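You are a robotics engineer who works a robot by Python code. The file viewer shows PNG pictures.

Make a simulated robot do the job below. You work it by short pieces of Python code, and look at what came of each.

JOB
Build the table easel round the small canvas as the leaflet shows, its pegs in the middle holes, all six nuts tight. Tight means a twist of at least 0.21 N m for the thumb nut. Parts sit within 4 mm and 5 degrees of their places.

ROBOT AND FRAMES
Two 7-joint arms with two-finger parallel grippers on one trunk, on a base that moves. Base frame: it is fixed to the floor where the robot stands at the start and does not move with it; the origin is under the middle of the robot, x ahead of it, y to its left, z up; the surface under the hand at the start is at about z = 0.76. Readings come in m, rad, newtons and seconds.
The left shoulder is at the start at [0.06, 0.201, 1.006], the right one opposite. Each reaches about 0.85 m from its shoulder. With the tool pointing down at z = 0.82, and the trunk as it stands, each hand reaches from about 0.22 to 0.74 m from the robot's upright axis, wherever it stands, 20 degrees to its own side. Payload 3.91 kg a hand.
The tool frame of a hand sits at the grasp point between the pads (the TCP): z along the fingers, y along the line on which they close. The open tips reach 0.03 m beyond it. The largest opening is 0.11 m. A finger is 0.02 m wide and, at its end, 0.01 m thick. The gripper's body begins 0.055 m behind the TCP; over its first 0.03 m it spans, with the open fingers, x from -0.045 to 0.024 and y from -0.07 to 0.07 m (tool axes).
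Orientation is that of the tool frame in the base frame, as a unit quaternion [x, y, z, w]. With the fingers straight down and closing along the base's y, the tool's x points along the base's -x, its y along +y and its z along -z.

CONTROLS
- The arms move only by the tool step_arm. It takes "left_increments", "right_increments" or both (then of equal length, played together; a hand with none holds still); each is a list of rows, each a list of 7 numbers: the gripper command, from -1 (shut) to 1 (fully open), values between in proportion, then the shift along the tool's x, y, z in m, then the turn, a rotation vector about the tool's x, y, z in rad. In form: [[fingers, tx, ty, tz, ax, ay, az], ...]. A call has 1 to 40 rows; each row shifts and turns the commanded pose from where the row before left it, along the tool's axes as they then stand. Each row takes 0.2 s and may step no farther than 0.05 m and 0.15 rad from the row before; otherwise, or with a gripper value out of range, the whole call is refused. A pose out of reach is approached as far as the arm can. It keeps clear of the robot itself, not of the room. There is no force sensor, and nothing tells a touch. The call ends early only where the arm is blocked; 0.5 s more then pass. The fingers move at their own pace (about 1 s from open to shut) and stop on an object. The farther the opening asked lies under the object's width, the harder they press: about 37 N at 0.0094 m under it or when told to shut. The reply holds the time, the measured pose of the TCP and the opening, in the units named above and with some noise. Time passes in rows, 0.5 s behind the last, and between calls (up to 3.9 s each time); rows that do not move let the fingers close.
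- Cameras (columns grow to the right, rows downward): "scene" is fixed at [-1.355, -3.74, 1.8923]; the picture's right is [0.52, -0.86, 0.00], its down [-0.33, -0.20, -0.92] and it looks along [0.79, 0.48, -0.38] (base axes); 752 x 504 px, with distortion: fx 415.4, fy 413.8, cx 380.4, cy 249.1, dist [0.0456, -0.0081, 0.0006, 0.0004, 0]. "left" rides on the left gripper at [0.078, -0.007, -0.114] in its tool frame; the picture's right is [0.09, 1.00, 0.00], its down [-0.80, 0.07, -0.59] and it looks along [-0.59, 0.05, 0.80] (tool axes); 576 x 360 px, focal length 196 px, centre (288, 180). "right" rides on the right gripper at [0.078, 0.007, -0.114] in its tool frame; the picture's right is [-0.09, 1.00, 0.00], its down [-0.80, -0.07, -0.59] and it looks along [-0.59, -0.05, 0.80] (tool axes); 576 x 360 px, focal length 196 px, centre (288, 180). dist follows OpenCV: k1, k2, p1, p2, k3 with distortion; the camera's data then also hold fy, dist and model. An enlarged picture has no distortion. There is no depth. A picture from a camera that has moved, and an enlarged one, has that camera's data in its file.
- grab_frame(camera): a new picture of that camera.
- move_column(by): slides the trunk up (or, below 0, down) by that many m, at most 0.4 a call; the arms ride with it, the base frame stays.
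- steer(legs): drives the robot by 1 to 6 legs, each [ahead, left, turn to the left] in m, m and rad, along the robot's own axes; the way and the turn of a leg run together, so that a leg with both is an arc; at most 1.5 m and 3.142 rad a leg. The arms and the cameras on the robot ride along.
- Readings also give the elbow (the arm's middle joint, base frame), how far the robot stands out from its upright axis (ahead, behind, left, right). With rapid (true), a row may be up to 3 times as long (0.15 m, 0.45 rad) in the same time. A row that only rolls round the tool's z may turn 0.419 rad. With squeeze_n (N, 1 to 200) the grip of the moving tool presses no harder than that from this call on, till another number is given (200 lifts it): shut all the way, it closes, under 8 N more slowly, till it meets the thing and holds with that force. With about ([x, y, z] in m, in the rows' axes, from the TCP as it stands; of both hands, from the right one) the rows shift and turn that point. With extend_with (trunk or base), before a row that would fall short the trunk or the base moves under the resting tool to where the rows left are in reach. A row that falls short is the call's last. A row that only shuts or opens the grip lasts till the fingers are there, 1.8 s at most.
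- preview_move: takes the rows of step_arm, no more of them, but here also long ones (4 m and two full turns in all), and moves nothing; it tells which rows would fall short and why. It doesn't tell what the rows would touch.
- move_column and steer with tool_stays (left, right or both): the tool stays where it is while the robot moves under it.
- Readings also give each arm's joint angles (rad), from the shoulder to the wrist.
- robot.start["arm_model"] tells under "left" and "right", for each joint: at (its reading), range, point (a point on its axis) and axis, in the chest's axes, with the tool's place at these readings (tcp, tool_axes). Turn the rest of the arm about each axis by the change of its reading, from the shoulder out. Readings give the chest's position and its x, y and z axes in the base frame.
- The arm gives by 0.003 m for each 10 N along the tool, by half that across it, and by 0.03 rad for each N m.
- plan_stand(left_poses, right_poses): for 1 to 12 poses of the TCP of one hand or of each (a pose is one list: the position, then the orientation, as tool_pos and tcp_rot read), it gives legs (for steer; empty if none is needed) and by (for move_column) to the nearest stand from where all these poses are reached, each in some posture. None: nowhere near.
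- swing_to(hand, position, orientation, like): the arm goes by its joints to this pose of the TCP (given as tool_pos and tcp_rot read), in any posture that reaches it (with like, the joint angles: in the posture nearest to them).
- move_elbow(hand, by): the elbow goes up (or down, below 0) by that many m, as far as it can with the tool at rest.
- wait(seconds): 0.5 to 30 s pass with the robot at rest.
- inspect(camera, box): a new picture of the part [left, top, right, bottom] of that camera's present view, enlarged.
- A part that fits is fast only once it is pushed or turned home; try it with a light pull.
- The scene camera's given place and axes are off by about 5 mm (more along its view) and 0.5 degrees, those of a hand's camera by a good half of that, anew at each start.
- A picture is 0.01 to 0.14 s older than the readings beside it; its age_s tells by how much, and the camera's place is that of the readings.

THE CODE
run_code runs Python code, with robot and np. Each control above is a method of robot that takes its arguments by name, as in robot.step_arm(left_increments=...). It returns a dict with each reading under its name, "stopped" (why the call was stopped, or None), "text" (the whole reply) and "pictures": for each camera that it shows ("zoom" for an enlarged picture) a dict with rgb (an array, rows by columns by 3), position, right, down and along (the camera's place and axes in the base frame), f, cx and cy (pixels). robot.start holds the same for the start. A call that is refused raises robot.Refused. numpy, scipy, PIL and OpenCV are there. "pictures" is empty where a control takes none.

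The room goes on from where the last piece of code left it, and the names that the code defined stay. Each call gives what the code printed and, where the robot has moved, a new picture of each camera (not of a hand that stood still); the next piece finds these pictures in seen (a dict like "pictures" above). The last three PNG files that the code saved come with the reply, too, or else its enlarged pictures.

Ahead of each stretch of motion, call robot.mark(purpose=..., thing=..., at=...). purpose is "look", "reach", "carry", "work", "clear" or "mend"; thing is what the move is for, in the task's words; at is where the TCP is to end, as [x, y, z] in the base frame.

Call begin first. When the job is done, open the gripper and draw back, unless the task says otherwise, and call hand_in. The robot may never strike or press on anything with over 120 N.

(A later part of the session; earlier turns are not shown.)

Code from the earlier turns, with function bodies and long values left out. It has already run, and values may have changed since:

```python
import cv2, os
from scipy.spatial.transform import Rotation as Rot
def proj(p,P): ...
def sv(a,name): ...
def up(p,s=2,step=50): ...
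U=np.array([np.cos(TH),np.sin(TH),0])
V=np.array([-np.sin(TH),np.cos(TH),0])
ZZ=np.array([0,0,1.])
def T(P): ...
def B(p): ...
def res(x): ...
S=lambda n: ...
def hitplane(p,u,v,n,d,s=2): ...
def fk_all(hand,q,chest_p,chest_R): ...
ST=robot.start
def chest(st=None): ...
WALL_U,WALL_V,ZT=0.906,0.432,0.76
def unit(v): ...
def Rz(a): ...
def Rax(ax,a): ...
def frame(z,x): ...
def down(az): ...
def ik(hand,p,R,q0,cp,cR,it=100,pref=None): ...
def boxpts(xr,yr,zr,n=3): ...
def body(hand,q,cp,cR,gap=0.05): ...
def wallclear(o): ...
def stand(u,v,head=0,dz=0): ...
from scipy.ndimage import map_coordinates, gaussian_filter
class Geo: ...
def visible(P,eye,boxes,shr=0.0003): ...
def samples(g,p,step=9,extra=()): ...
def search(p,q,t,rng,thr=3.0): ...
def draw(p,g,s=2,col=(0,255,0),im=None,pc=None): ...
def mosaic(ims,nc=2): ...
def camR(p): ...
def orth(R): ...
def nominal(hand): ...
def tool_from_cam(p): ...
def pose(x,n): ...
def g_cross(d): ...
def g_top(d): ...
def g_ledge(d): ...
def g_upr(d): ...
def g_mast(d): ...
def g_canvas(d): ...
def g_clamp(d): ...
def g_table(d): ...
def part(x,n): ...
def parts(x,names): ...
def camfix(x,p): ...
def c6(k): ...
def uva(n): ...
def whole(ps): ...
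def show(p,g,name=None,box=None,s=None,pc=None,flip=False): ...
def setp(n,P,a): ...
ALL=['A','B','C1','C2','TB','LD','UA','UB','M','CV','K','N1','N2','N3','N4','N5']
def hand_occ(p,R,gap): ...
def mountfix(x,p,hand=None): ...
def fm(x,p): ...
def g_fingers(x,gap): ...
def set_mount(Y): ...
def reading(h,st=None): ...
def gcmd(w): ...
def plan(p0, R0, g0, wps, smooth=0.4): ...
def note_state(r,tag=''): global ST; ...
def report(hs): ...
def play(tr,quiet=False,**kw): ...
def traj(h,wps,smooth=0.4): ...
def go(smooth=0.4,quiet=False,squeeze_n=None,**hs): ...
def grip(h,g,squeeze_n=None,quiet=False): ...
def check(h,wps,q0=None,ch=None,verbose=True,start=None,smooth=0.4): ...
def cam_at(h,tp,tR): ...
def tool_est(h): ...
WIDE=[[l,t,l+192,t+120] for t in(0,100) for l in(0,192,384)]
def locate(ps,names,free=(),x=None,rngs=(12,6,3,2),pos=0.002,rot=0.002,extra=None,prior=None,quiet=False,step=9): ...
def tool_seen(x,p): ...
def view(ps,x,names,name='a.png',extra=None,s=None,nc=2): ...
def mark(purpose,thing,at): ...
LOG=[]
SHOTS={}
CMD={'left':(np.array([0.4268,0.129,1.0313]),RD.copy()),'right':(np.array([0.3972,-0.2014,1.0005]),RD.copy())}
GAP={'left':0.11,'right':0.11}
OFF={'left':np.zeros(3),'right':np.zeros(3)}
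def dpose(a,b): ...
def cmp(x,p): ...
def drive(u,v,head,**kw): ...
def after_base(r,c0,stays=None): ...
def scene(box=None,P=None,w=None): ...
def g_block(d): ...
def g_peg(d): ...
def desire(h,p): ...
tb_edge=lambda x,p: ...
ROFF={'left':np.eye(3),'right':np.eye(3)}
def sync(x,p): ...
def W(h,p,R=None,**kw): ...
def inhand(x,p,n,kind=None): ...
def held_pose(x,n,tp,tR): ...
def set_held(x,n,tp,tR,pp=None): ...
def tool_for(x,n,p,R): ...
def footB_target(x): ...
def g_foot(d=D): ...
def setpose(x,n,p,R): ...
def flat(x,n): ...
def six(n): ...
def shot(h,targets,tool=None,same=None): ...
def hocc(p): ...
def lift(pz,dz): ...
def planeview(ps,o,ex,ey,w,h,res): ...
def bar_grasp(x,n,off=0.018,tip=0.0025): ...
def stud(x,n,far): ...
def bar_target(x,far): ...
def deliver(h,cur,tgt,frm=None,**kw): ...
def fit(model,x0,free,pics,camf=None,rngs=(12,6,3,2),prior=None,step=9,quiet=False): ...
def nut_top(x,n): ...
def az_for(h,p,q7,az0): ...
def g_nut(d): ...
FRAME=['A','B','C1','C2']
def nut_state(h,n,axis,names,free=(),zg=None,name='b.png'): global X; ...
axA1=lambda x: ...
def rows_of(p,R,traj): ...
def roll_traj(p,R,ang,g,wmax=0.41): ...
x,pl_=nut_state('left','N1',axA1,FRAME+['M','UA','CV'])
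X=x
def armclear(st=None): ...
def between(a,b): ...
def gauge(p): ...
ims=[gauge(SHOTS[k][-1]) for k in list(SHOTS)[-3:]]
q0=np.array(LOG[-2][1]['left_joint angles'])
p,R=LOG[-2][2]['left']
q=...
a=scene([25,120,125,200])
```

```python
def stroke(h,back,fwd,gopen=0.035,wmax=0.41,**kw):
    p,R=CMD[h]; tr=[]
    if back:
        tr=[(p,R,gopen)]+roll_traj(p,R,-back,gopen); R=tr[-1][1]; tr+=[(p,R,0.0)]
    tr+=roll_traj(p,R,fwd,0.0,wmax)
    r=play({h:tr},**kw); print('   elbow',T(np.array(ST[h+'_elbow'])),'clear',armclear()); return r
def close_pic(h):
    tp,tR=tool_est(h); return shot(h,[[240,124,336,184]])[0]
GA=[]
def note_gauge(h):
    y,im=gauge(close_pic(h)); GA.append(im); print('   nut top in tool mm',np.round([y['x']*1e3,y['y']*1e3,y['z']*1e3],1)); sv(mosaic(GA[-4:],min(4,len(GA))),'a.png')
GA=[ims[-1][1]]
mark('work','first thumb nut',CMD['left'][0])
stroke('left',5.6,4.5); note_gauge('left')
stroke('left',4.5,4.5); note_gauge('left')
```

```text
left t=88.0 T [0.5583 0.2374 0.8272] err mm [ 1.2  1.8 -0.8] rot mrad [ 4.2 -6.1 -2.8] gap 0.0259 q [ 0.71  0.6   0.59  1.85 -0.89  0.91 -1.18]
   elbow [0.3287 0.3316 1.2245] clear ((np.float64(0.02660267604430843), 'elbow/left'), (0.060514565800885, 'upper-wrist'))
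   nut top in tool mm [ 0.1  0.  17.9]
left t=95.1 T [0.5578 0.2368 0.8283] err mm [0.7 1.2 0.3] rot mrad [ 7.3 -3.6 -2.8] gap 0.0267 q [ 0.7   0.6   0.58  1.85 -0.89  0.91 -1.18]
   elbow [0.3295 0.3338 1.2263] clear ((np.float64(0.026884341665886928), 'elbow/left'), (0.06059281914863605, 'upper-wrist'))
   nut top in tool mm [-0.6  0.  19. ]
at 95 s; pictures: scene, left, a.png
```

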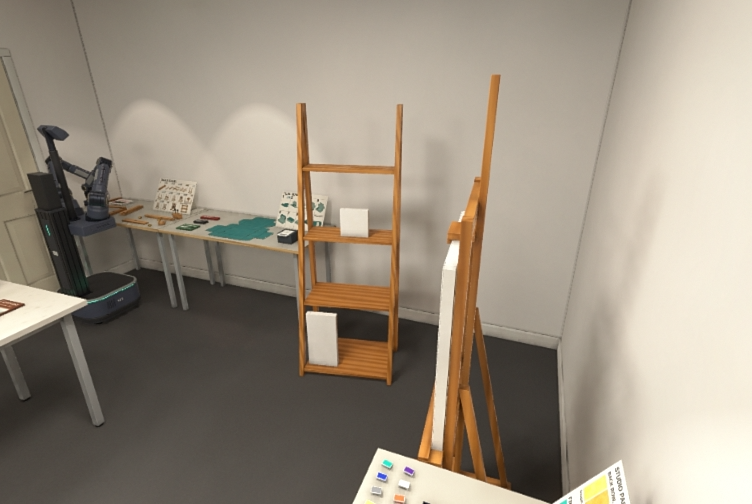

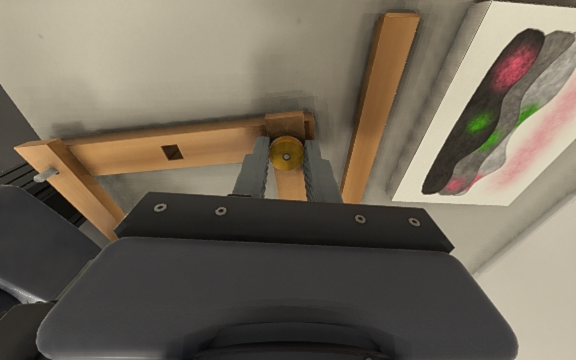

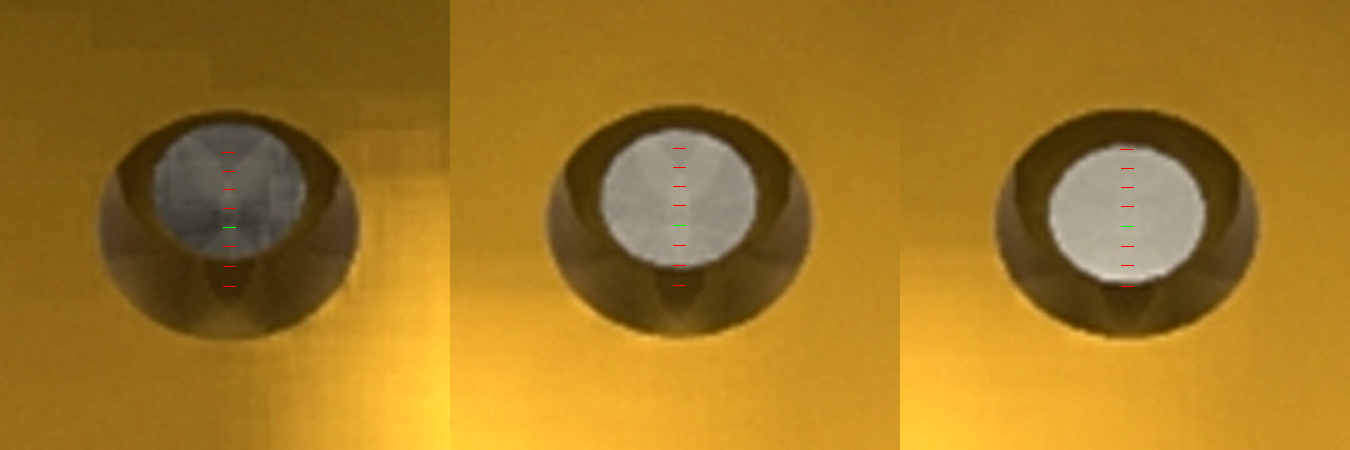

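```python
def gauge(p,d0=0.0):
    tp,tR=tool_from_cam(p); n=tR[:,2] if NUTAX[0] is None else NUTAX[0]
    def m(x,p):
        c=tp+tR@np.array([x['x'],x['y'],x['z']]); return Geo().circle(c,n,X['nR'],24).circle(c,n,0.0033,12)
    y=fit(m,dict(x=0,y=0,z=0.0195),['x','y','z'],[p],step=4,quiet=True,rngs=(20,10,4,2),prior={'x':0.003,'y':0.001,'z':0.004})
    c=tp+tR@np.array([y['x'],y['y'],y['z']]); (u,v),_=proj(p,c)
    G=gaussian_filter(p['rgb'].astype(float),(0.7,0.7,0)); best=[]; a=unit(np.cross(n,tR[:,1])); b=np.cross(n,a); t=np.linspace(0,2*np.pi,40,endpoint=False); ring=np.cos(t)[:,None]*a+np.sin(t)[:,None]*b
    ds=np.arange(-0.004,0.004,0.00005)
    for d in ds:
        s=[]
        for r in(0.0019,0.00235):
            w=proj(p,c-n*d+ring*r)[0]-0.5; s.append(map_coordinates(G[...,2],[w[:,1],w[:,0]],order=1))
        best.append(np.sqrt(abs(s[0]-s[1])).mean())
    y['d']=ds[int(np.argmax(best))]
    im=p['rgb'][int(v)-45:int(v)+45,int(u)-45:int(u)+45]; im=cv2.resize(im,None,fx=4,fy=4,interpolation=cv2.INTER_CUBIC).astype(float)
    im=np.clip((im-im.min())*255/(np.percentile(im,99)-im.min()),0,255).astype(np.uint8)
    for w in (proj(p,c-n*y['d']+ring[::2]*0.00212)[0]-[int(u)-45,int(v)-45])*4: cv2.circle(im,(int(w[0]),int(w[1])),1,(255,0,0),-1)
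    return y,im
NUTAX=[None]
def note_gauge(h):
    y,im=gauge(close_pic(h)); GA.append(im); print('   nut top in tool mm',np.round([y['x']*1e3,y['y']*1e3,y['z']*1e3],1),'STUD TIP %.2f mm'%(y['d']*1e3)); sv(mosaic(GA[-4:],min(4,len(GA))),'a.png'); return y
print([round(gauge(SHOTS[k][-1])[0]['d']*1e3,2) for k in list(SHOTS)[-5:]])
GA=[]
mark('work','first thumb nut',CMD['left'][0])
stroke('left',4.5,4.5); note_gauge('left')
stroke('left',4.5,4.5); note_gauge('left'); report(['right'])
```

```text
[np.float64(-3.3), np.float64(-2.75), np.float64(-1.85), np.float64(-1.35), np.float64(-0.6)]
left t=102.2 T [0.5582 0.2369 0.8284] err mm [1.1 1.4 0.4] rot mrad [ 4.5 -3.3 -2.8] gap 0.0269 q [ 0.69  0.59  0.56  1.85 -0.87  0.9  -1.19]
   elbow [0.3273 0.3313 1.2292] clear ((np.float64(0.027582317397626725), 'elbow/left'), (0.060203578491249084, 'upper-wrist'))
   nut top in tool mm [-0.8  0.  19.9] STUD TIP 0.05 mm
left t=109.6 T [0.5583 0.2369 0.8281] err mm [1.2 1.3 0.1] rot mrad [ 4.5 -3.3  1.5] gap 0.0256 q [ 0.7   0.6   0.58  1.85 -0.88  0.91 -1.18]
   elbow [0.3271 0.335  1.2254] clear ((np.float64(0.02652024060941776), 'elbow/left'), (0.06058099807383014, 'upper-wrist'))
   nut top in tool mm [-0.2  0.  20.2] STUD TIP 0.75 mm
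right t=109.6 T [0.3703 0.0848 0.8144] err mm [-2.4  0.7  0.8] rot mrad [1.9 3.7 0.7] gap 0.029 q [-0.76  1.07  0.41  1.77 -0.75  0.84 -0.08]
at 110 s; pictures: scene, a.png
```

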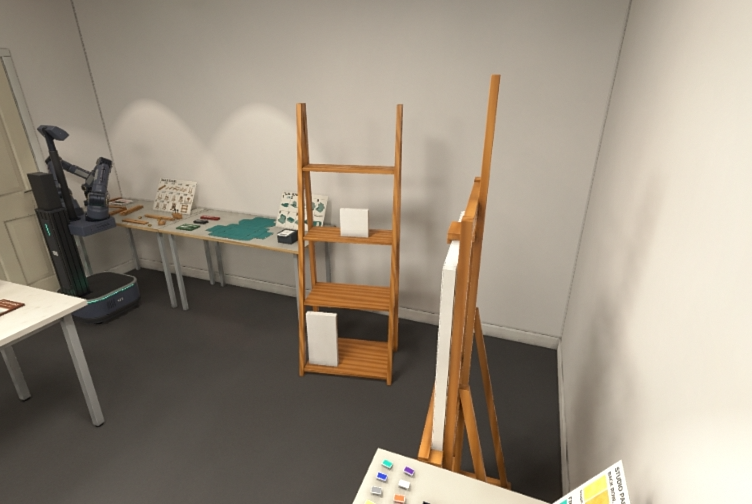

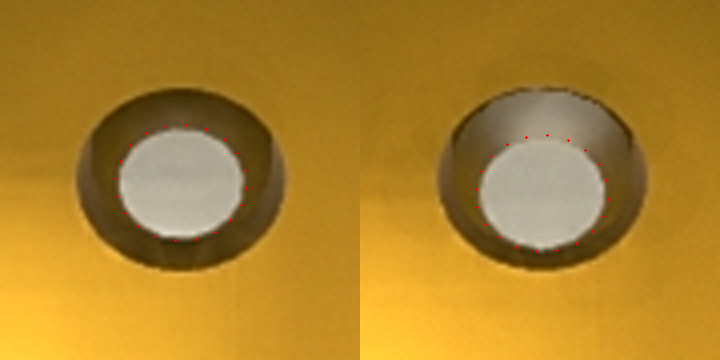

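```python
def twist(p): return round(float(Rot.from_matrix(p['cmd'][1].T@p['raw'][1]).as_rotvec()[2]*1000),1)
def note_gauge(h):
    p=close_pic(h); y,im=gauge(p); GA.append(im); print('   nut top in tool mm',np.round([y['x']*1e3,y['y']*1e3,y['z']*1e3],1),'STUD TIP %.2f mm'%(y['d']*1e3),'twist mrad',twist(p)); sv(mosaic(GA[-4:],min(4,len(GA))),'a.png'); return y
print([twist(SHOTS[k][-1]) for k in list(SHOTS)[-6:]])
mark('work','first thumb nut',CMD['left'][0])
stroke('left',4.5,4.5); note_gauge('left'); report(['right'])
```

```text
[-1.4, -5.4, 0.2, 1.1, 1.7, -0.7]
left t=117.0 T [0.5571 0.2373 0.8298] err mm [-0.1  1.8  1.8] rot mrad [5.  2.4 4.3] gap 0.0269 q [ 0.7   0.6   0.57  1.84 -0.88  0.91 -1.18]
   elbow [0.3334 0.3319 1.2282] clear ((np.float64(0.02766438769631268), 'elbow/left'), (0.060405019487802254, 'upper-wrist'))
   nut top in tool mm [-0.3 -0.  21.4] STUD TIP 1.05 mm twist mrad -4.8
right t=117.0 T [0.3702 0.0849 0.8144] err mm [-2.5  0.7  0.8] rot mrad [1.9 3.7 0.7] gap 0.029 q [-0.76  1.07  0.41  1.77 -0.75  0.84 -0.08]
at 117 s; pictures: scene, a.png
```

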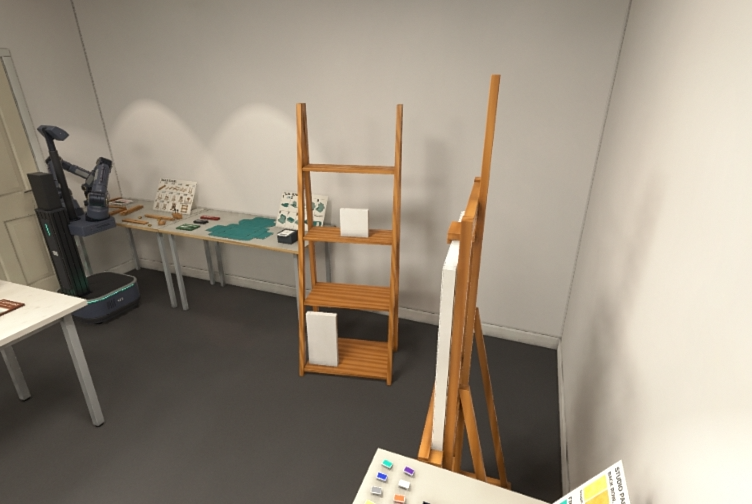

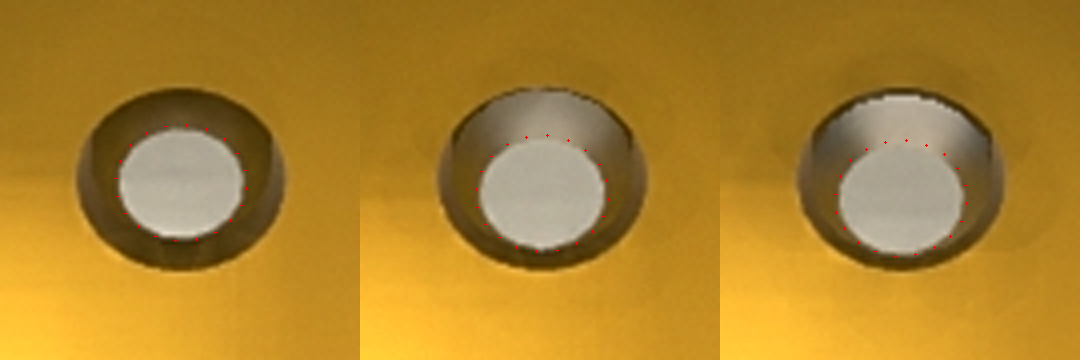

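```python
def yaw_seen(h,names,free=()):
    ps=shot(h,WIDE); x=locate(ps,names,free,rot=0.01,quiet=True)
    tp,tR=tool_seen(x,ps[0]); tw=Rot.from_matrix(ps[0]['cmd'][1].T@tR).as_rotvec()[2]*1000
    print('   seen twist %.1f mrad'%tw,'raw',twist(ps[0]),'pos',dpose((tp,tR),ps[0]['cmd'])[0],{k:round(x[k],4) for k in free}); return x,ps
def knurl(p):
    y,_=gauge(p); tp,tR=tool_from_cam(p); c=tp+tR@np.array([y['x'],y['y'],y['z']+0.0088])
    t=np.radians(np.arange(-50,50,0.25)); G=p['rgb'].astype(float); S_=0
    for r in(0.0130,0.0133,0.0136):
        w=proj(p,c+r*(np.cos(t)[:,None]*tR[:,0]+np.sin(t)[:,None]*tR[:,1]))[0]-0.5
        S_=S_+map_coordinates(G.sum(2),[w[:,1],w[:,0]],order=1)
    S_=(S_-gaussian_filter(S_,30))*np.hanning(len(t)); ns=np.arange(24,50); F=np.array([(S_*np.exp(-1j*n*t)).sum() for n in ns]); k=np.argmax(abs(F))
    return ns[k],np.degrees(-np.angle(F[ns==36][0])/36),abs(F[k])
setpose(X,'N1',np.r_[axA1(X)[:2],0.7922],np.eye(3))
fr=uva('A')+uva('C2')
x,ps=yaw_seen('left',FRAME+['M','CV','N1'],fr); k0=close_pic('left'); print(knurl(k0))
mark('work','first thumb nut',CMD['left'][0])
p,R=CMD['left']
play({'left':[(p,R,0.0)]+roll_traj(p,R,0.25,0.0,0.06)},squeeze_n=200)
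x,ps=yaw_seen('left',FRAME+['M','CV','N1'],fr); k1=close_pic('left'); print(knurl(k1)); note_gauge('left'); report(['right'])
sv(mosaic([up(k0,1.25),up(k1,1.25)]),'b.png')
```

```text
seen twist -2.5 mrad raw -4.8 pos [-1.2  0.8  0.5] {'Au': 0.4528, 'Av': 0.2185, 'Aa': 0.1685, 'C2u': 0.573, 'C2v': 0.1388, 'C2a': 1.7362}
(np.int64(35), np.float64(-2.814482705285577), np.float64(10495.3584153928))
left t=118.6 T [0.5573 0.2376 0.8299] err mm [0.2 2.  1.9] rot mrad [ 3.4 -1.5  8. ] gap 0.0254 q [ 0.73  0.61  0.61  1.85 -0.9   0.92 -1.41]
   seen twist -10.8 mrad raw -10.3 pos [-1.2  1.3  0.8] {'Au': 0.4531, 'Av': 0.2184, 'Aa': 0.1679, 'C2u': 0.5727, 'C2v': 0.1385, 'C2a': 1.7343}
(np.int64(35), np.float64(3.4869667757048886), np.float64(9104.761177733295))
   nut top in tool mm [-1.3  0.1 22.2] STUD TIP 1.20 mm twist mrad -10.3
right t=118.6 T [0.3703 0.0848 0.8144] err mm [-2.4  0.7  0.8] rot mrad [1.9 3.7 0.7] gap 0.029 q [-0.76  1.07  0.41  1.77 -0.75  0.84 -0.08]
at 119 s; pictures: scene, left, a.png, b.png
```

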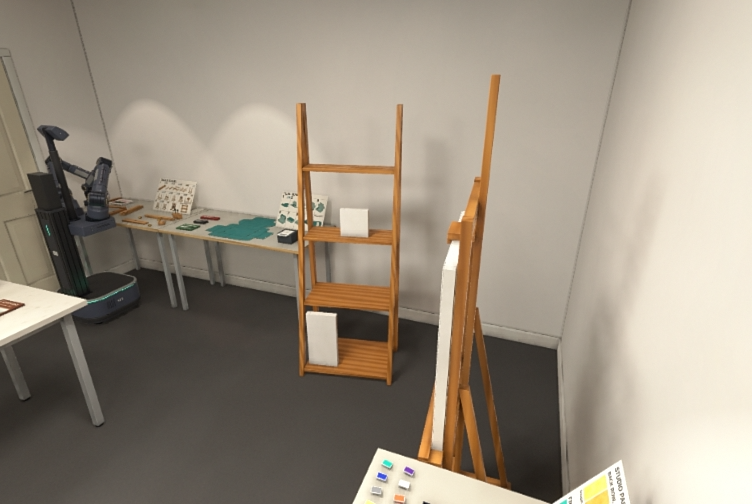

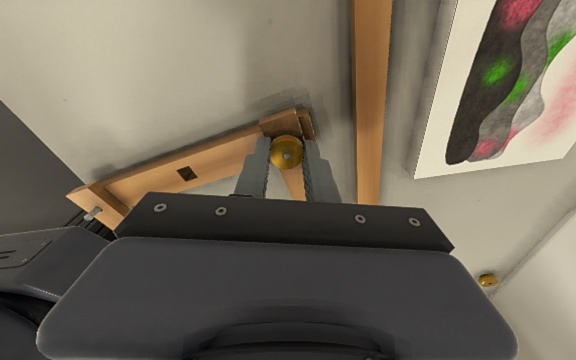

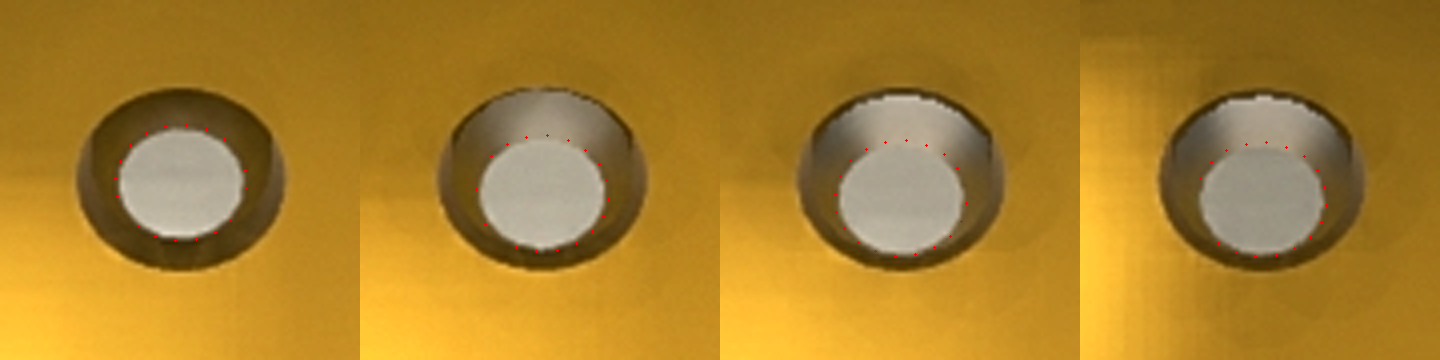

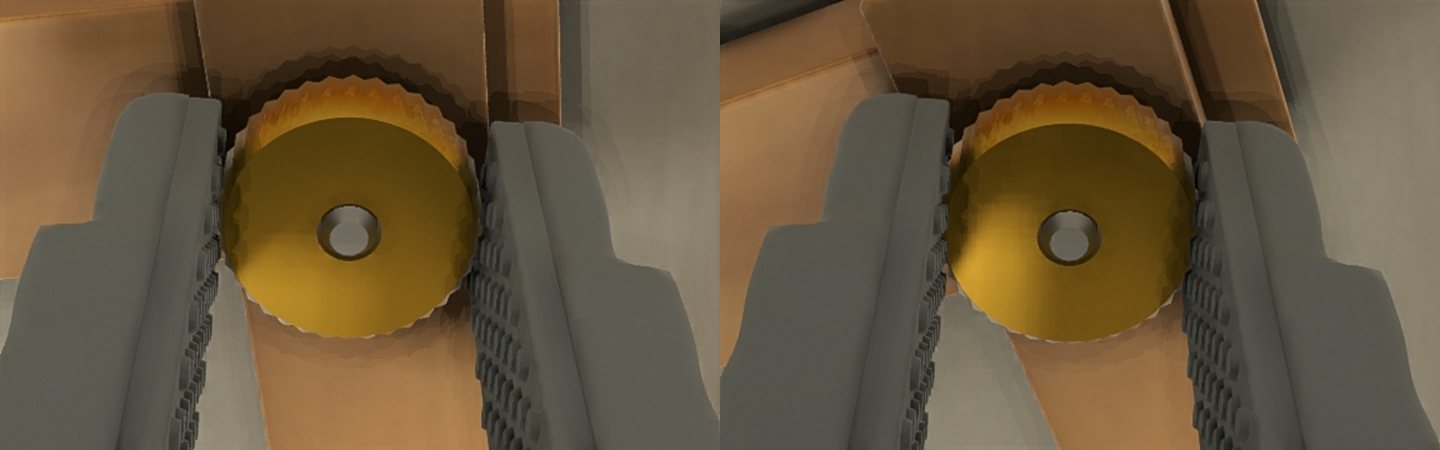

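```python
mark('clear','first thumb nut',CMD['left'][0]+ZZ*0.05)
grip('left',0.04)
x,ps=yaw_seen('left',FRAME+['M','CV','N1'],fr); k2=close_pic('left'); print(knurl(k2)); note_gauge('left')
X=x; sync(x,ps[0])
x=fit(lambda x,p:part(x,'N1'),X,['N1u','N1v','N1z'],ps,camf=camfix,step=5)
sv(up(k2),'b.png')
```

```text
left t=119.3 T [0.5586 0.2364 0.8303] err mm [1.5 0.9 2.3] rot mrad [ 3.4 -1.6  2.4] gap 0.0404 q [ 0.73  0.61  0.61  1.84 -0.9   0.93 -1.42]
   seen twist -0.5 mrad raw 0.2 pos [-1.   0.9  0.9] {'Au': 0.4532, 'Av': 0.2184, 'Aa': 0.1679, 'C2u': 0.5727, 'C2v': 0.1385, 'C2a': 1.735}
(np.int64(35), np.float64(3.0561437831093876), np.float64(10389.781468105493))
   nut top in tool mm [-0.9 -0.3 22.1] STUD TIP 1.25 mm twist mrad 0.2
fit n=57 med|r|=0.15 in1px=0.98 N1u=0.5557(0.0001) N1v=0.2357(0.0003) N1z=0.7934(0.0005)
at 119 s; pictures: scene, left, a.png, b.png
```

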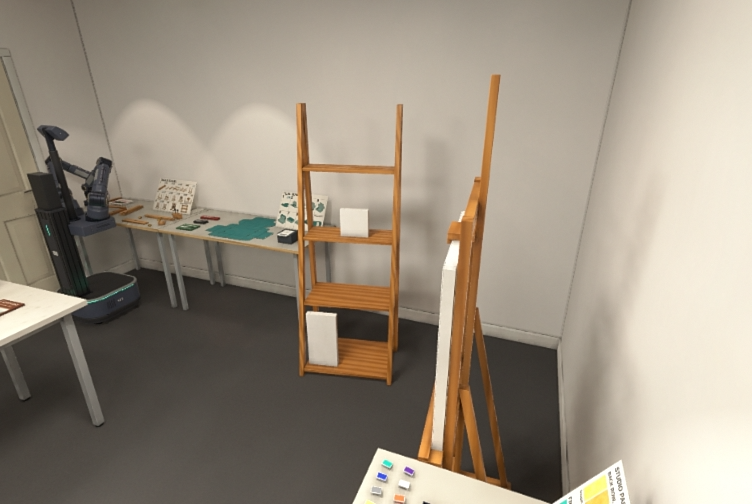

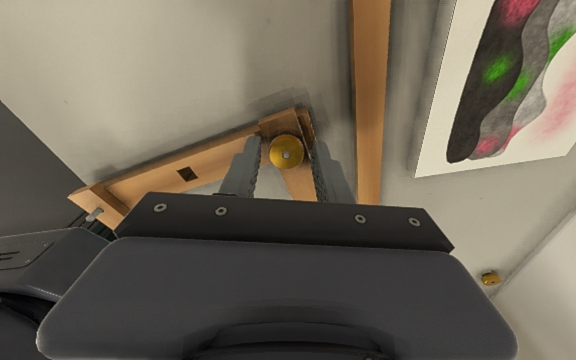

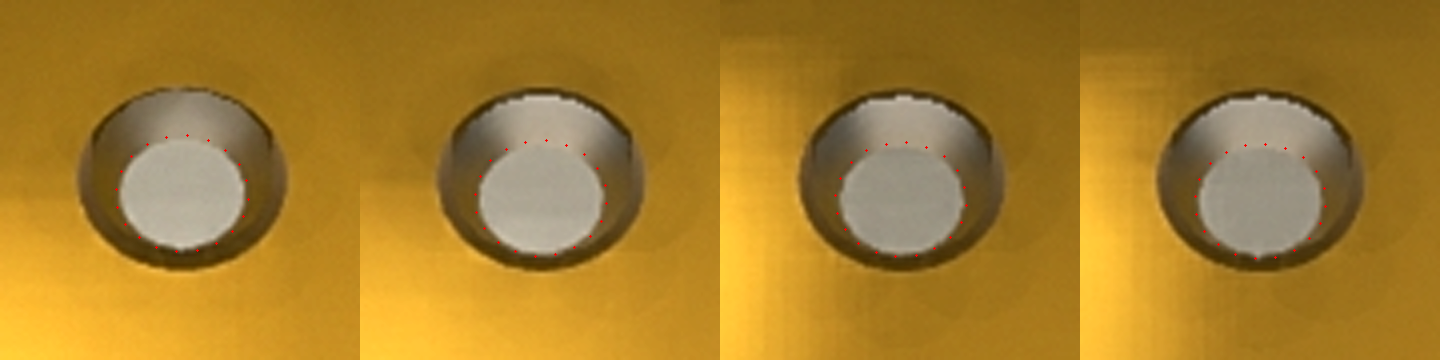

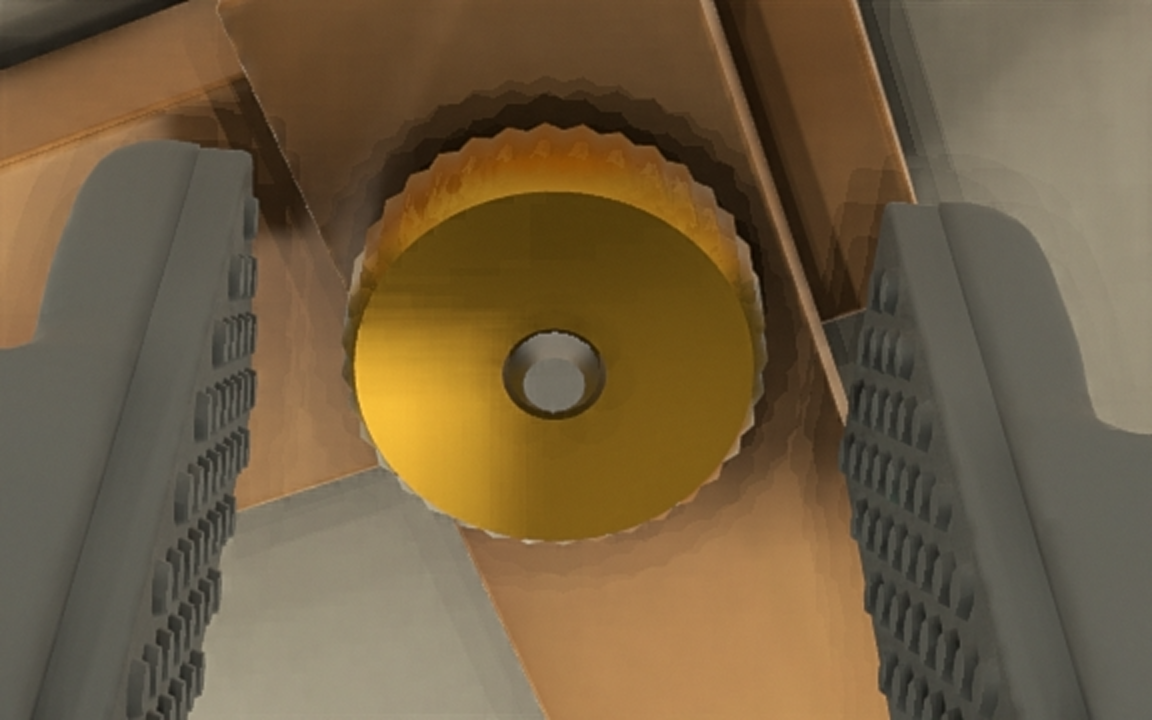

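```python
def leaflet_clear(o):
    c=[]; o0=B([0.695,-0.185,0.762]); ey=np.cos(np.radians(28.7))*ZZ+np.sin(np.radians(28.7))*U; n=np.cross(-V,ey)
    for k,(P,r) in o.items():
        d=P-o0; a=d@(-V); b=d@ey; c.append((float(np.sqrt((a-np.clip(a,0,0.42))**2+(b-np.clip(b,0,0.30))**2+(d@n)**2).min()-r),k))
    return min(c)
def check(h,wps,q0=None,ch=None,verbose=True,start=None,smooth=0.4,tr=None,obst=None,oq=None):
    tr=tr or plan(*(start or CMD[h]),GAP[h],wps,smooth); q=np.array(ST[h+'_joint angles'] if q0 is None else q0); ch=ch or chest(); worst=lf=oth=ob=(9,''); em=0; qs=[]
    o='left' if h=='right' else 'right'; bo=body(o,ST[o+'_joint angles'] if oq is None else oq,*ch,GAP[o])
    for p,R,g in tr:
        q,e=ik(h,p,R,q,*ch); em=max(em,e); b=body(h,q,*ch,max(g,0.02)); worst=min(worst,wallclear(b)); lf=min(lf,leaflet_clear(b)); oth=min(oth,between(b,bo)); qs.append(q)
        if obst is not None: ob=min(ob,boxclear(b,obst))
    if verbose:
        print(h,'rows',len(tr),'ik err %.4f'%em,'wall %.3f %s'%worst,'leaflet %.3f %s'%lf,'other arm %.3f %s'%oth,'obst %.3f %s'%ob,'q end',q.round(2))
        if start is None and q0 is None: print('  ',robot.preview_move(**{h+'_increments':rows_of(*CMD[h],tr[::int(np.ceil(len(tr)/39))]+[tr[-1]])})['text'])
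    return qs
def boxclear(o,boxes):
    c=[]
    for k,(P,r) in o.items():
        for i,(c0,R,hh) in enumerate(boxes):
            d=abs((P-c0)@R)-hh; c.append((float((np.linalg.norm(np.maximum(d,0),axis=1)+np.minimum(d.max(1),0)).min()-r),k+'/%d'%i))
    return min(c)
dN=Rz(-3)@U; RN6=Rax(np.cross(ZZ,dN),-28)@down(177)
def n6_grasp(x): return pose(x,'N6')[0]+dN*0.003+ZZ*0.0072-0.03*RN6[:,2]
gp=n6_grasp(X); OFF['right']=B([-0.0045,0.0003,-0.0005]); ROFF['right']=np.eye(3)
p0,R0_=CMD['right']
wr=[dict(g=0.042,gnow=1,t=0.5),dict(p=p0+ZZ*0.05,v=0.15),dict(p=B([0.52,-0.04,0.885]),R=Rax(V,-10)@down(235)),W('right',gp-0.09*RN6[:,2],RN6,g=0.038),W('right',gp-0.04*RN6[:,2],v=0.12)]
qs=check('right',wr+[W('right',gp)])
mark('reach','thumb nut at the back',gp)
grip('left',0.0,squeeze_n=8)
go(right=wr)
pr_=shot('right',WIDE+[(nut_top(X,'N6'),96)])
tb_edge=lambda x,p: (lambda g:(g.seg.append((B([0.9042,-0.15,ZT]),B([0.9042,0.3,ZT]))),g)[1])(Geo())
x=locate(pr_,['N6','CV','LD','M','UA'],rot=0.002,pos=0.003)
cmp(x,pr_[0]); view(pr_[:6],x,ALL,'a.png',nc=3,extra=tb_edge); view(pr_[6:],x,ALL,'b.png')
```

```text
right rows 23 ik err 0.0000 wall 0.026 fing/back leaflet 0.029 hous other arm 0.061 wrist-upper obst 9.000  q end [-0.3   1.41 -0.06  0.66 -0.6   0.77  0.62]
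   every row is in reach
left t=120.9 T [0.5566 0.2362 0.8272] err mm [-0.6  0.6 -0.8] rot mrad [ 0.  -3.7  2.4] gap 0.0257 q [ 0.74  0.61  0.64  1.85 -0.92  0.93 -1.41]
right t=126.2 T [ 0.8381 -0.1016  0.831 ] err mm [-0.8 -0.5  1.5] rot mrad [4.  0.2 1.3] gap 0.0378 q [-0.35  1.26 -0.1   0.85 -0.58  0.73  0.66]
fit n=90 med|r|=0.21 in1px=0.91 s53rx=-0.0000(0.0010) s53ry=-0.0001(0.0010) s53rz=0.0000(0.0010) s53tx=-0.0004(0.0004) s53ty=0.0000(0.0002) s53tz=0.0007(0.0004)
vs cmd: seen [-4.8  0.4  0.3] [4.  0.1 1.3]  camdata [-2.2 -0.8  0.7] [5.5 1.  0.6]  reading [-0.8 -0.5  1.5] [4.  0.2 1.3]
at 126 s; pictures: scene, right, left, a.png, b.png
```

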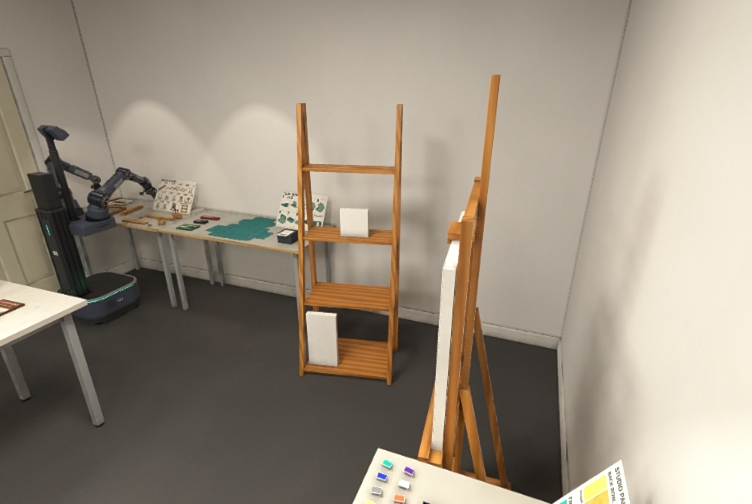

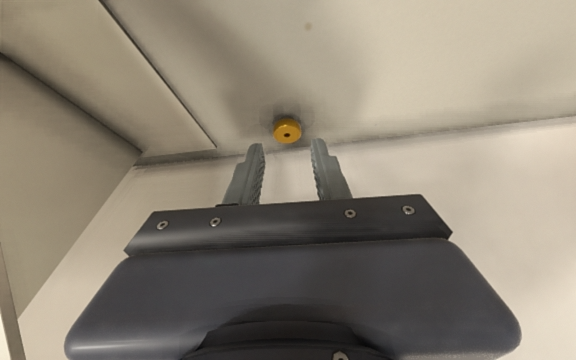

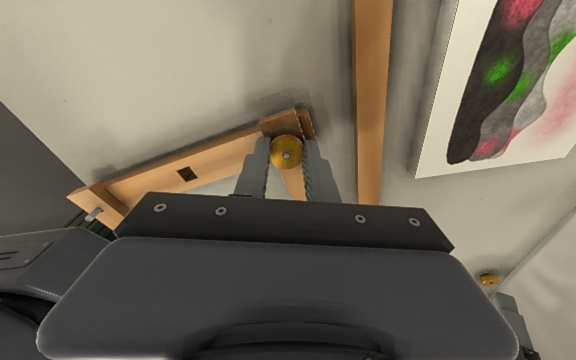

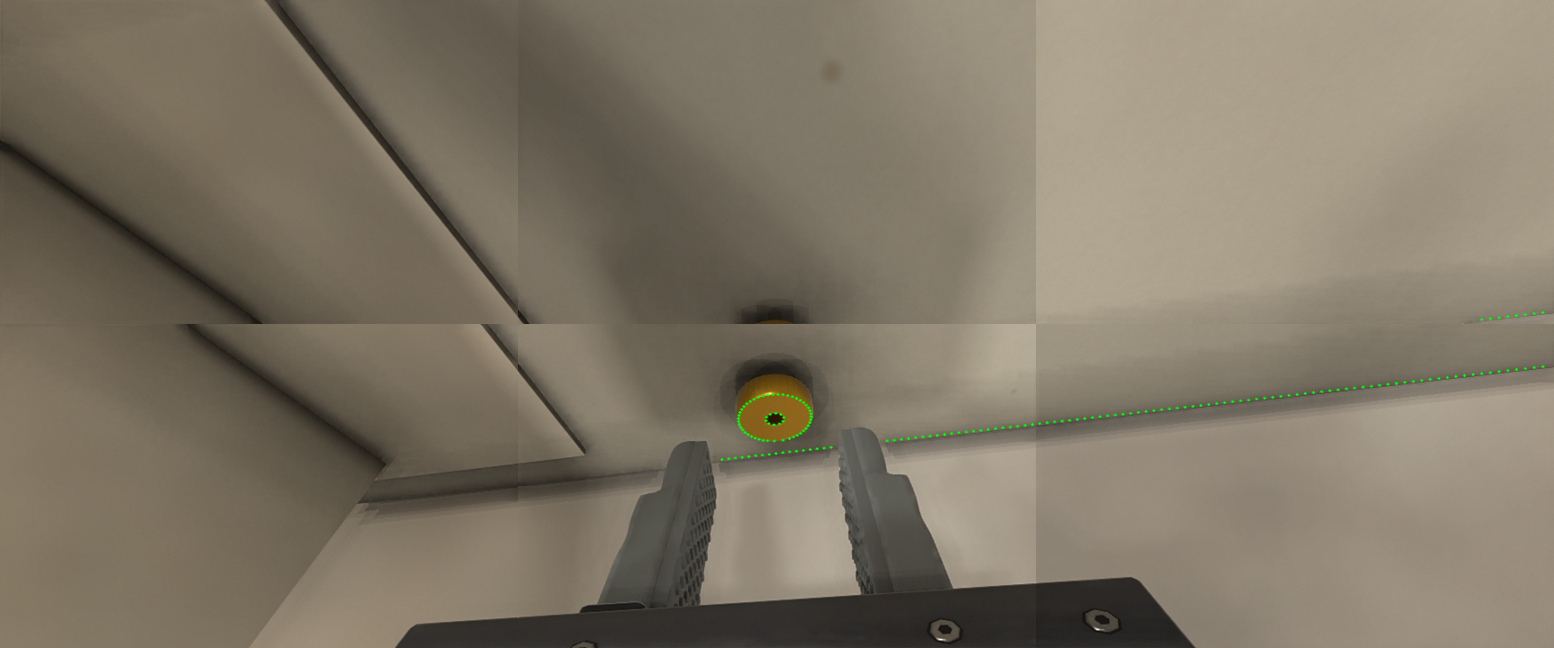

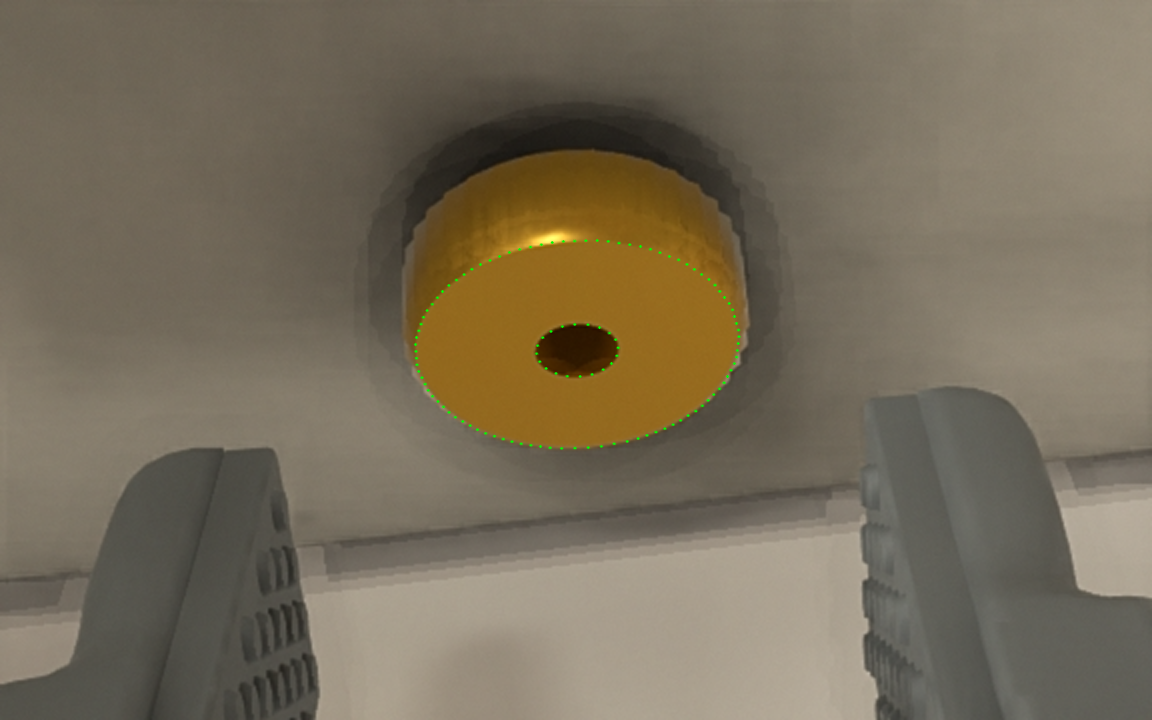

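```python
X=x; sync(x,pr_[0]); gp=n6_grasp(X)
mark('reach','thumb nut at the back',gp)
go(right=[W('right',gp,RN6,v=0.06)])
grip('right',0.0,squeeze_n=200)
set_held(X,'N6',gp,RN6)
sB=stud(X,'B',1); ZS=0.8073
tp,tR=tool_for(X,'N6',np.r_[sB[:2],ZS+0.008],pose(X,'N6')[1])
wr=[W('right',gp+ZZ*0.06-U*0.05,v=0.15),W('right',tp+ZZ*0.012),W('right',tp,v=0.05)]
check('right',wr)
mark('carry','thumb nut at the back',tp)
go(right=wr)
pr_=shot('right',WIDE+[[240,110,336,170]]); pl_=shot('left',WIDE[:5])
x=dict(X); setpose(x,'N6',np.r_[sB[:2],ZS+0.008],np.eye(3))
x=locate(pr_+pl_,FRAME+['M','LD','N1','CV'],uva('A')+uva('B')+uva('C2'),x=x,rot=0.003,extra=lambda x,p:part(x,'N6').occ())
cmp(x,pr_[0])
x=fit(lambda x,p:part(x,'N6'),x,['N6u','N6v','N6z','N6p','N6r'],pr_[-1:],camf=camfix,step=4,prior={'N6r':0.01})
print('nut-stud',T(pose(x,'N6')[0]-stud(x,'B',1))*1000)
view(pr_[:6],x,ALL,'a.png',nc=3); view(pr_[6:],x,ALL,'b.png')
```

```text
right t=127.6 T [ 0.856  -0.1027  0.794 ] err mm [-2.  -0.5  0.6] rot mrad [-2.3 -0.4  2. ] gap 0.0378 q [-0.31  1.4  -0.09  0.69 -0.58  0.75  0.63]
right t=128.6 T [ 0.8556 -0.1029  0.7942] err mm [-2.3 -0.7  0.8] rot mrad [-2.1  1.5  2.1] gap 0.0266 q [-0.31  1.4  -0.09  0.69 -0.58  0.75  0.62]
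right rows 13 ik err 0.0001 wall 0.031 fing/back leaflet 0.028 hous other arm 0.092 fore-wrist obst 9.000  q end [-1.03  1.04 -0.33  1.61 -0.65  0.54  1.39]
   every row is in reach
right t=131.5 T [0.5807 0.0419 0.8486] err mm [-3.1  0.3 -0.1] rot mrad [4.4 2.7 1.6] gap 0.0266 q [-1.01  1.03 -0.3   1.62 -0.7   0.56  1.42]
fit n=2081 med|r|=0.25 in1px=0.84 s54rx=-0.0011(0.0002) s54ry=-0.0018(0.0003) s54rz=-0.0006(0.0002) s54tx=0.0001(0.0001) s54ty=-0.0001(0.0001) s54tz=-0.0007(0.0001) s55rx=0.0001(0.0010) s55ry=-0.0027(0.0006) s55rz=-0.0009(0.0005) s55tx=-0.0004(0.0001) s55ty=-0.0004(0.0002) s55tz=-0.0009(0.0001) Au=0.4532(0.0001) Av=0.2180(0.0001) Aa=0.1699(0.0007) Bu=0.4912(0.0001) Bv=0.0225(0.0001) Ba=-2.9668(0.0009) C2u=0.5739(0.0000) C2v=0.1380(0.0000) C2a=1.7377(0.0003)
vs cmd: seen [-4.6  0.2 -0.2] [3.  1.1 1. ]  camdata [-1.7 -0.7 -0.3] [ 4.3  1.2 -1.2]  reading [-3.1  0.3 -0.1] [4.4 2.7 1.6]
fit n=140 med|r|=0.17 in1px=0.99 N6u=0.5906(0.0005) N6v=0.0410(0.0001) N6z=0.8146(0.0003) N6p=0.0076(0.0035) N6r=-0.0032(0.0023)
nut-stud [-3.6759  0.3434 33.7769]
at 132 s; pictures: scene, right, a.png, b.png
```

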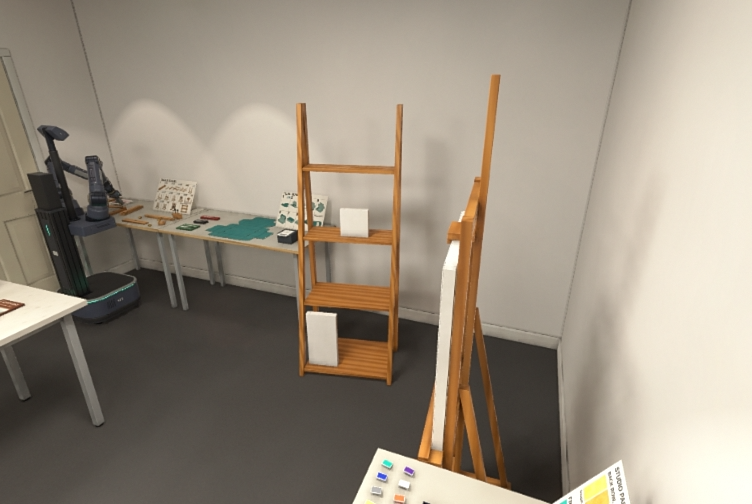

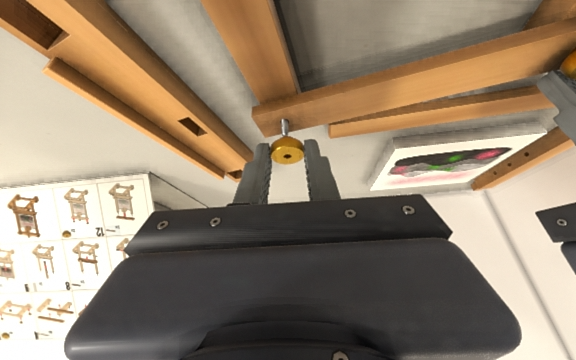

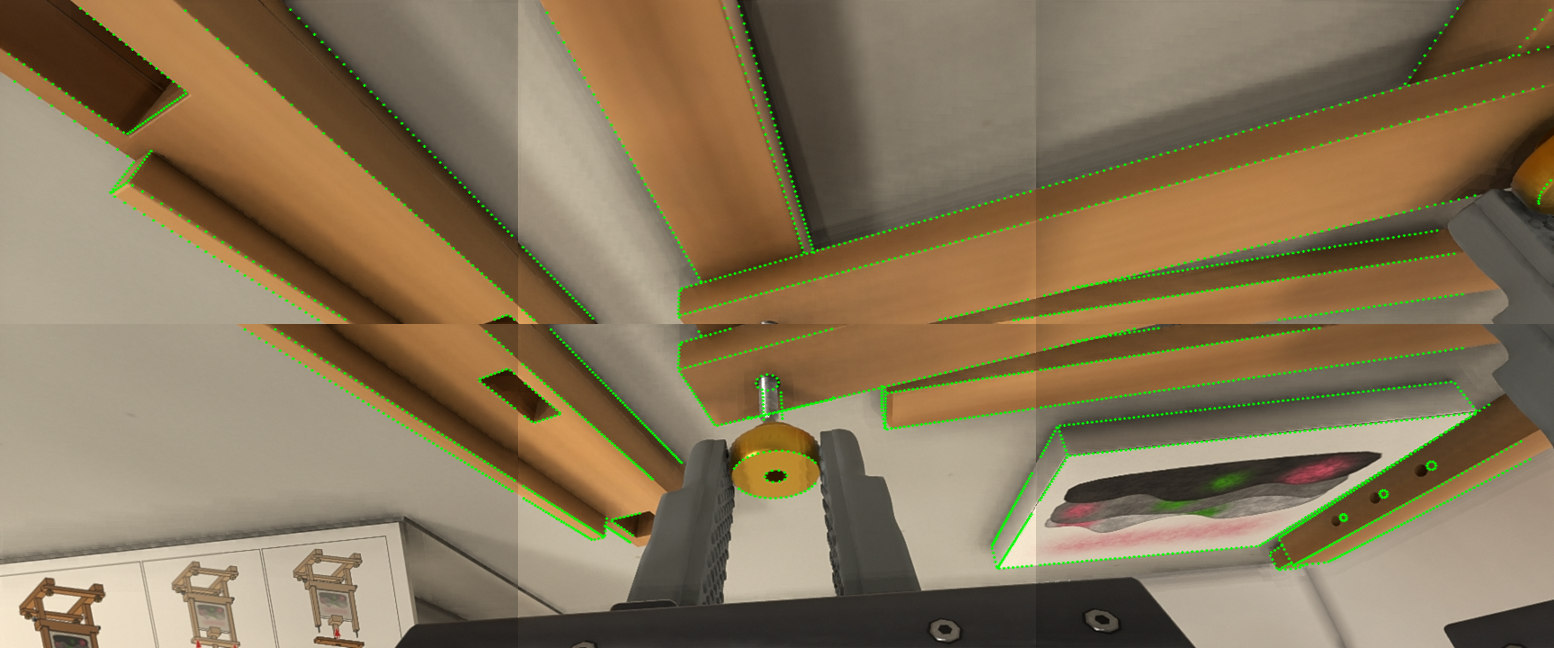

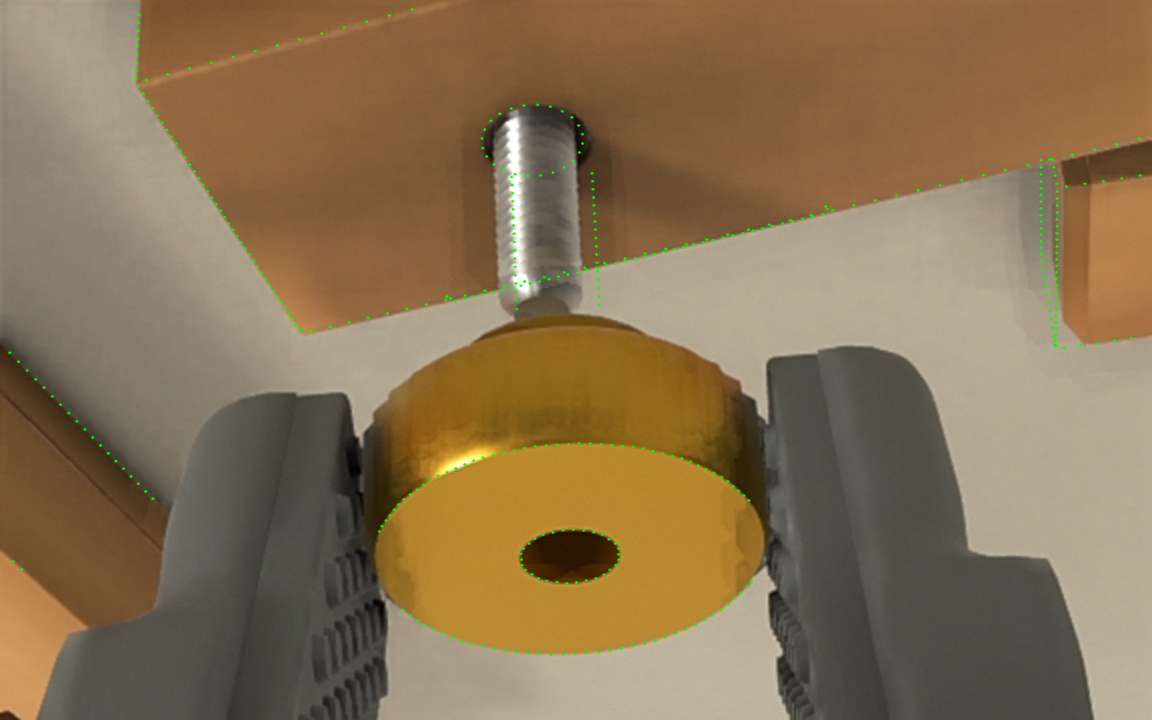

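```python
def tie_feet(x):
    # put both feet where the bars' holes are
    for n,sg in(('A',1),('B',-1)):
        hs=[pose(x,c)[0]+sg*x['S']*pose(x,c)[1][:,0] for c in('C1','C2')]; m=T((hs[0]+hs[1])/2); d=T(hs[1]-hs[0])
        x[n+'u'],x[n+'v']=m[0],m[1]; x[n+'a']=np.arctan2(d[1],d[0])-(np.pi if n=='B' else 0)
x['Bu']=0.4873; x['Bv']=0.0219; X=x; sync(x,pr_[0])
axB1=lambda x:stud(x,'B',1)
print(T(axB1(X)))
cur=(pose(X,'N6')[0],np.eye(3)); tg=(np.r_[axB1(X)[:2],0.7972],np.eye(3))
mark('carry','thumb nut at the back',deliver('right',cur,tg)['p'])
go(right=[deliver('right',cur,lift(tg,0.013),v=0.02,t=0.3),deliver('right',cur,tg,v=0.018)])
pr_=shot('right',WIDE+[[240,124,336,184]])
x=dict(X); setpose(x,'N6',*tg)
x=locate(pr_,FRAME+['M','LD','N1','CV'],x=x,rot=0.003,extra=lambda x,p:part(x,'N6').occ()); cmp(x,pr_[0])
x=fit(lambda x,p:part(x,'N6'),x,['N6u','N6v','N6z','N6p','N6r'],pr_[-1:],camf=camfix,step=4,prior={'N6r':0.01})
view(pr_[6:],x,ALL,'b.png')
```

```text
[0.5904 0.0401 0.7809]
right t=133.2 T [0.5815 0.0401 0.8318] err mm [-2.1 -0.5  0.5] rot mrad [3.9 2.7 3.5] gap 0.0263 q [-1.02  1.07 -0.31  1.62 -0.71  0.52  1.45]
fit n=1333 med|r|=0.30 in1px=0.82 s56rx=-0.0023(0.0001) s56ry=-0.0018(0.0003) s56rz=-0.0043(0.0002) s56tx=-0.0006(0.0000) s56ty=0.0006(0.0000) s56tz=0.0008(0.0000)
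vs cmd: seen [-5.1  0.2  0.8] [ 1.3  1.4 -0.7]  camdata [-3.6 -1.5 -0. ] [ 3.3  2.6 -2.2]  reading [-2.1 -0.5  0.5] [3.9 2.7 3.5]
fit n=136 med|r|=0.17 in1px=0.99 N6u=0.5899(0.0005) N6v=0.0401(0.0001) N6z=0.7982(0.0003) N6p=0.0025(0.0037) N6r=-0.0041(0.0024)
at 133 s; pictures: scene, right, b.png
```

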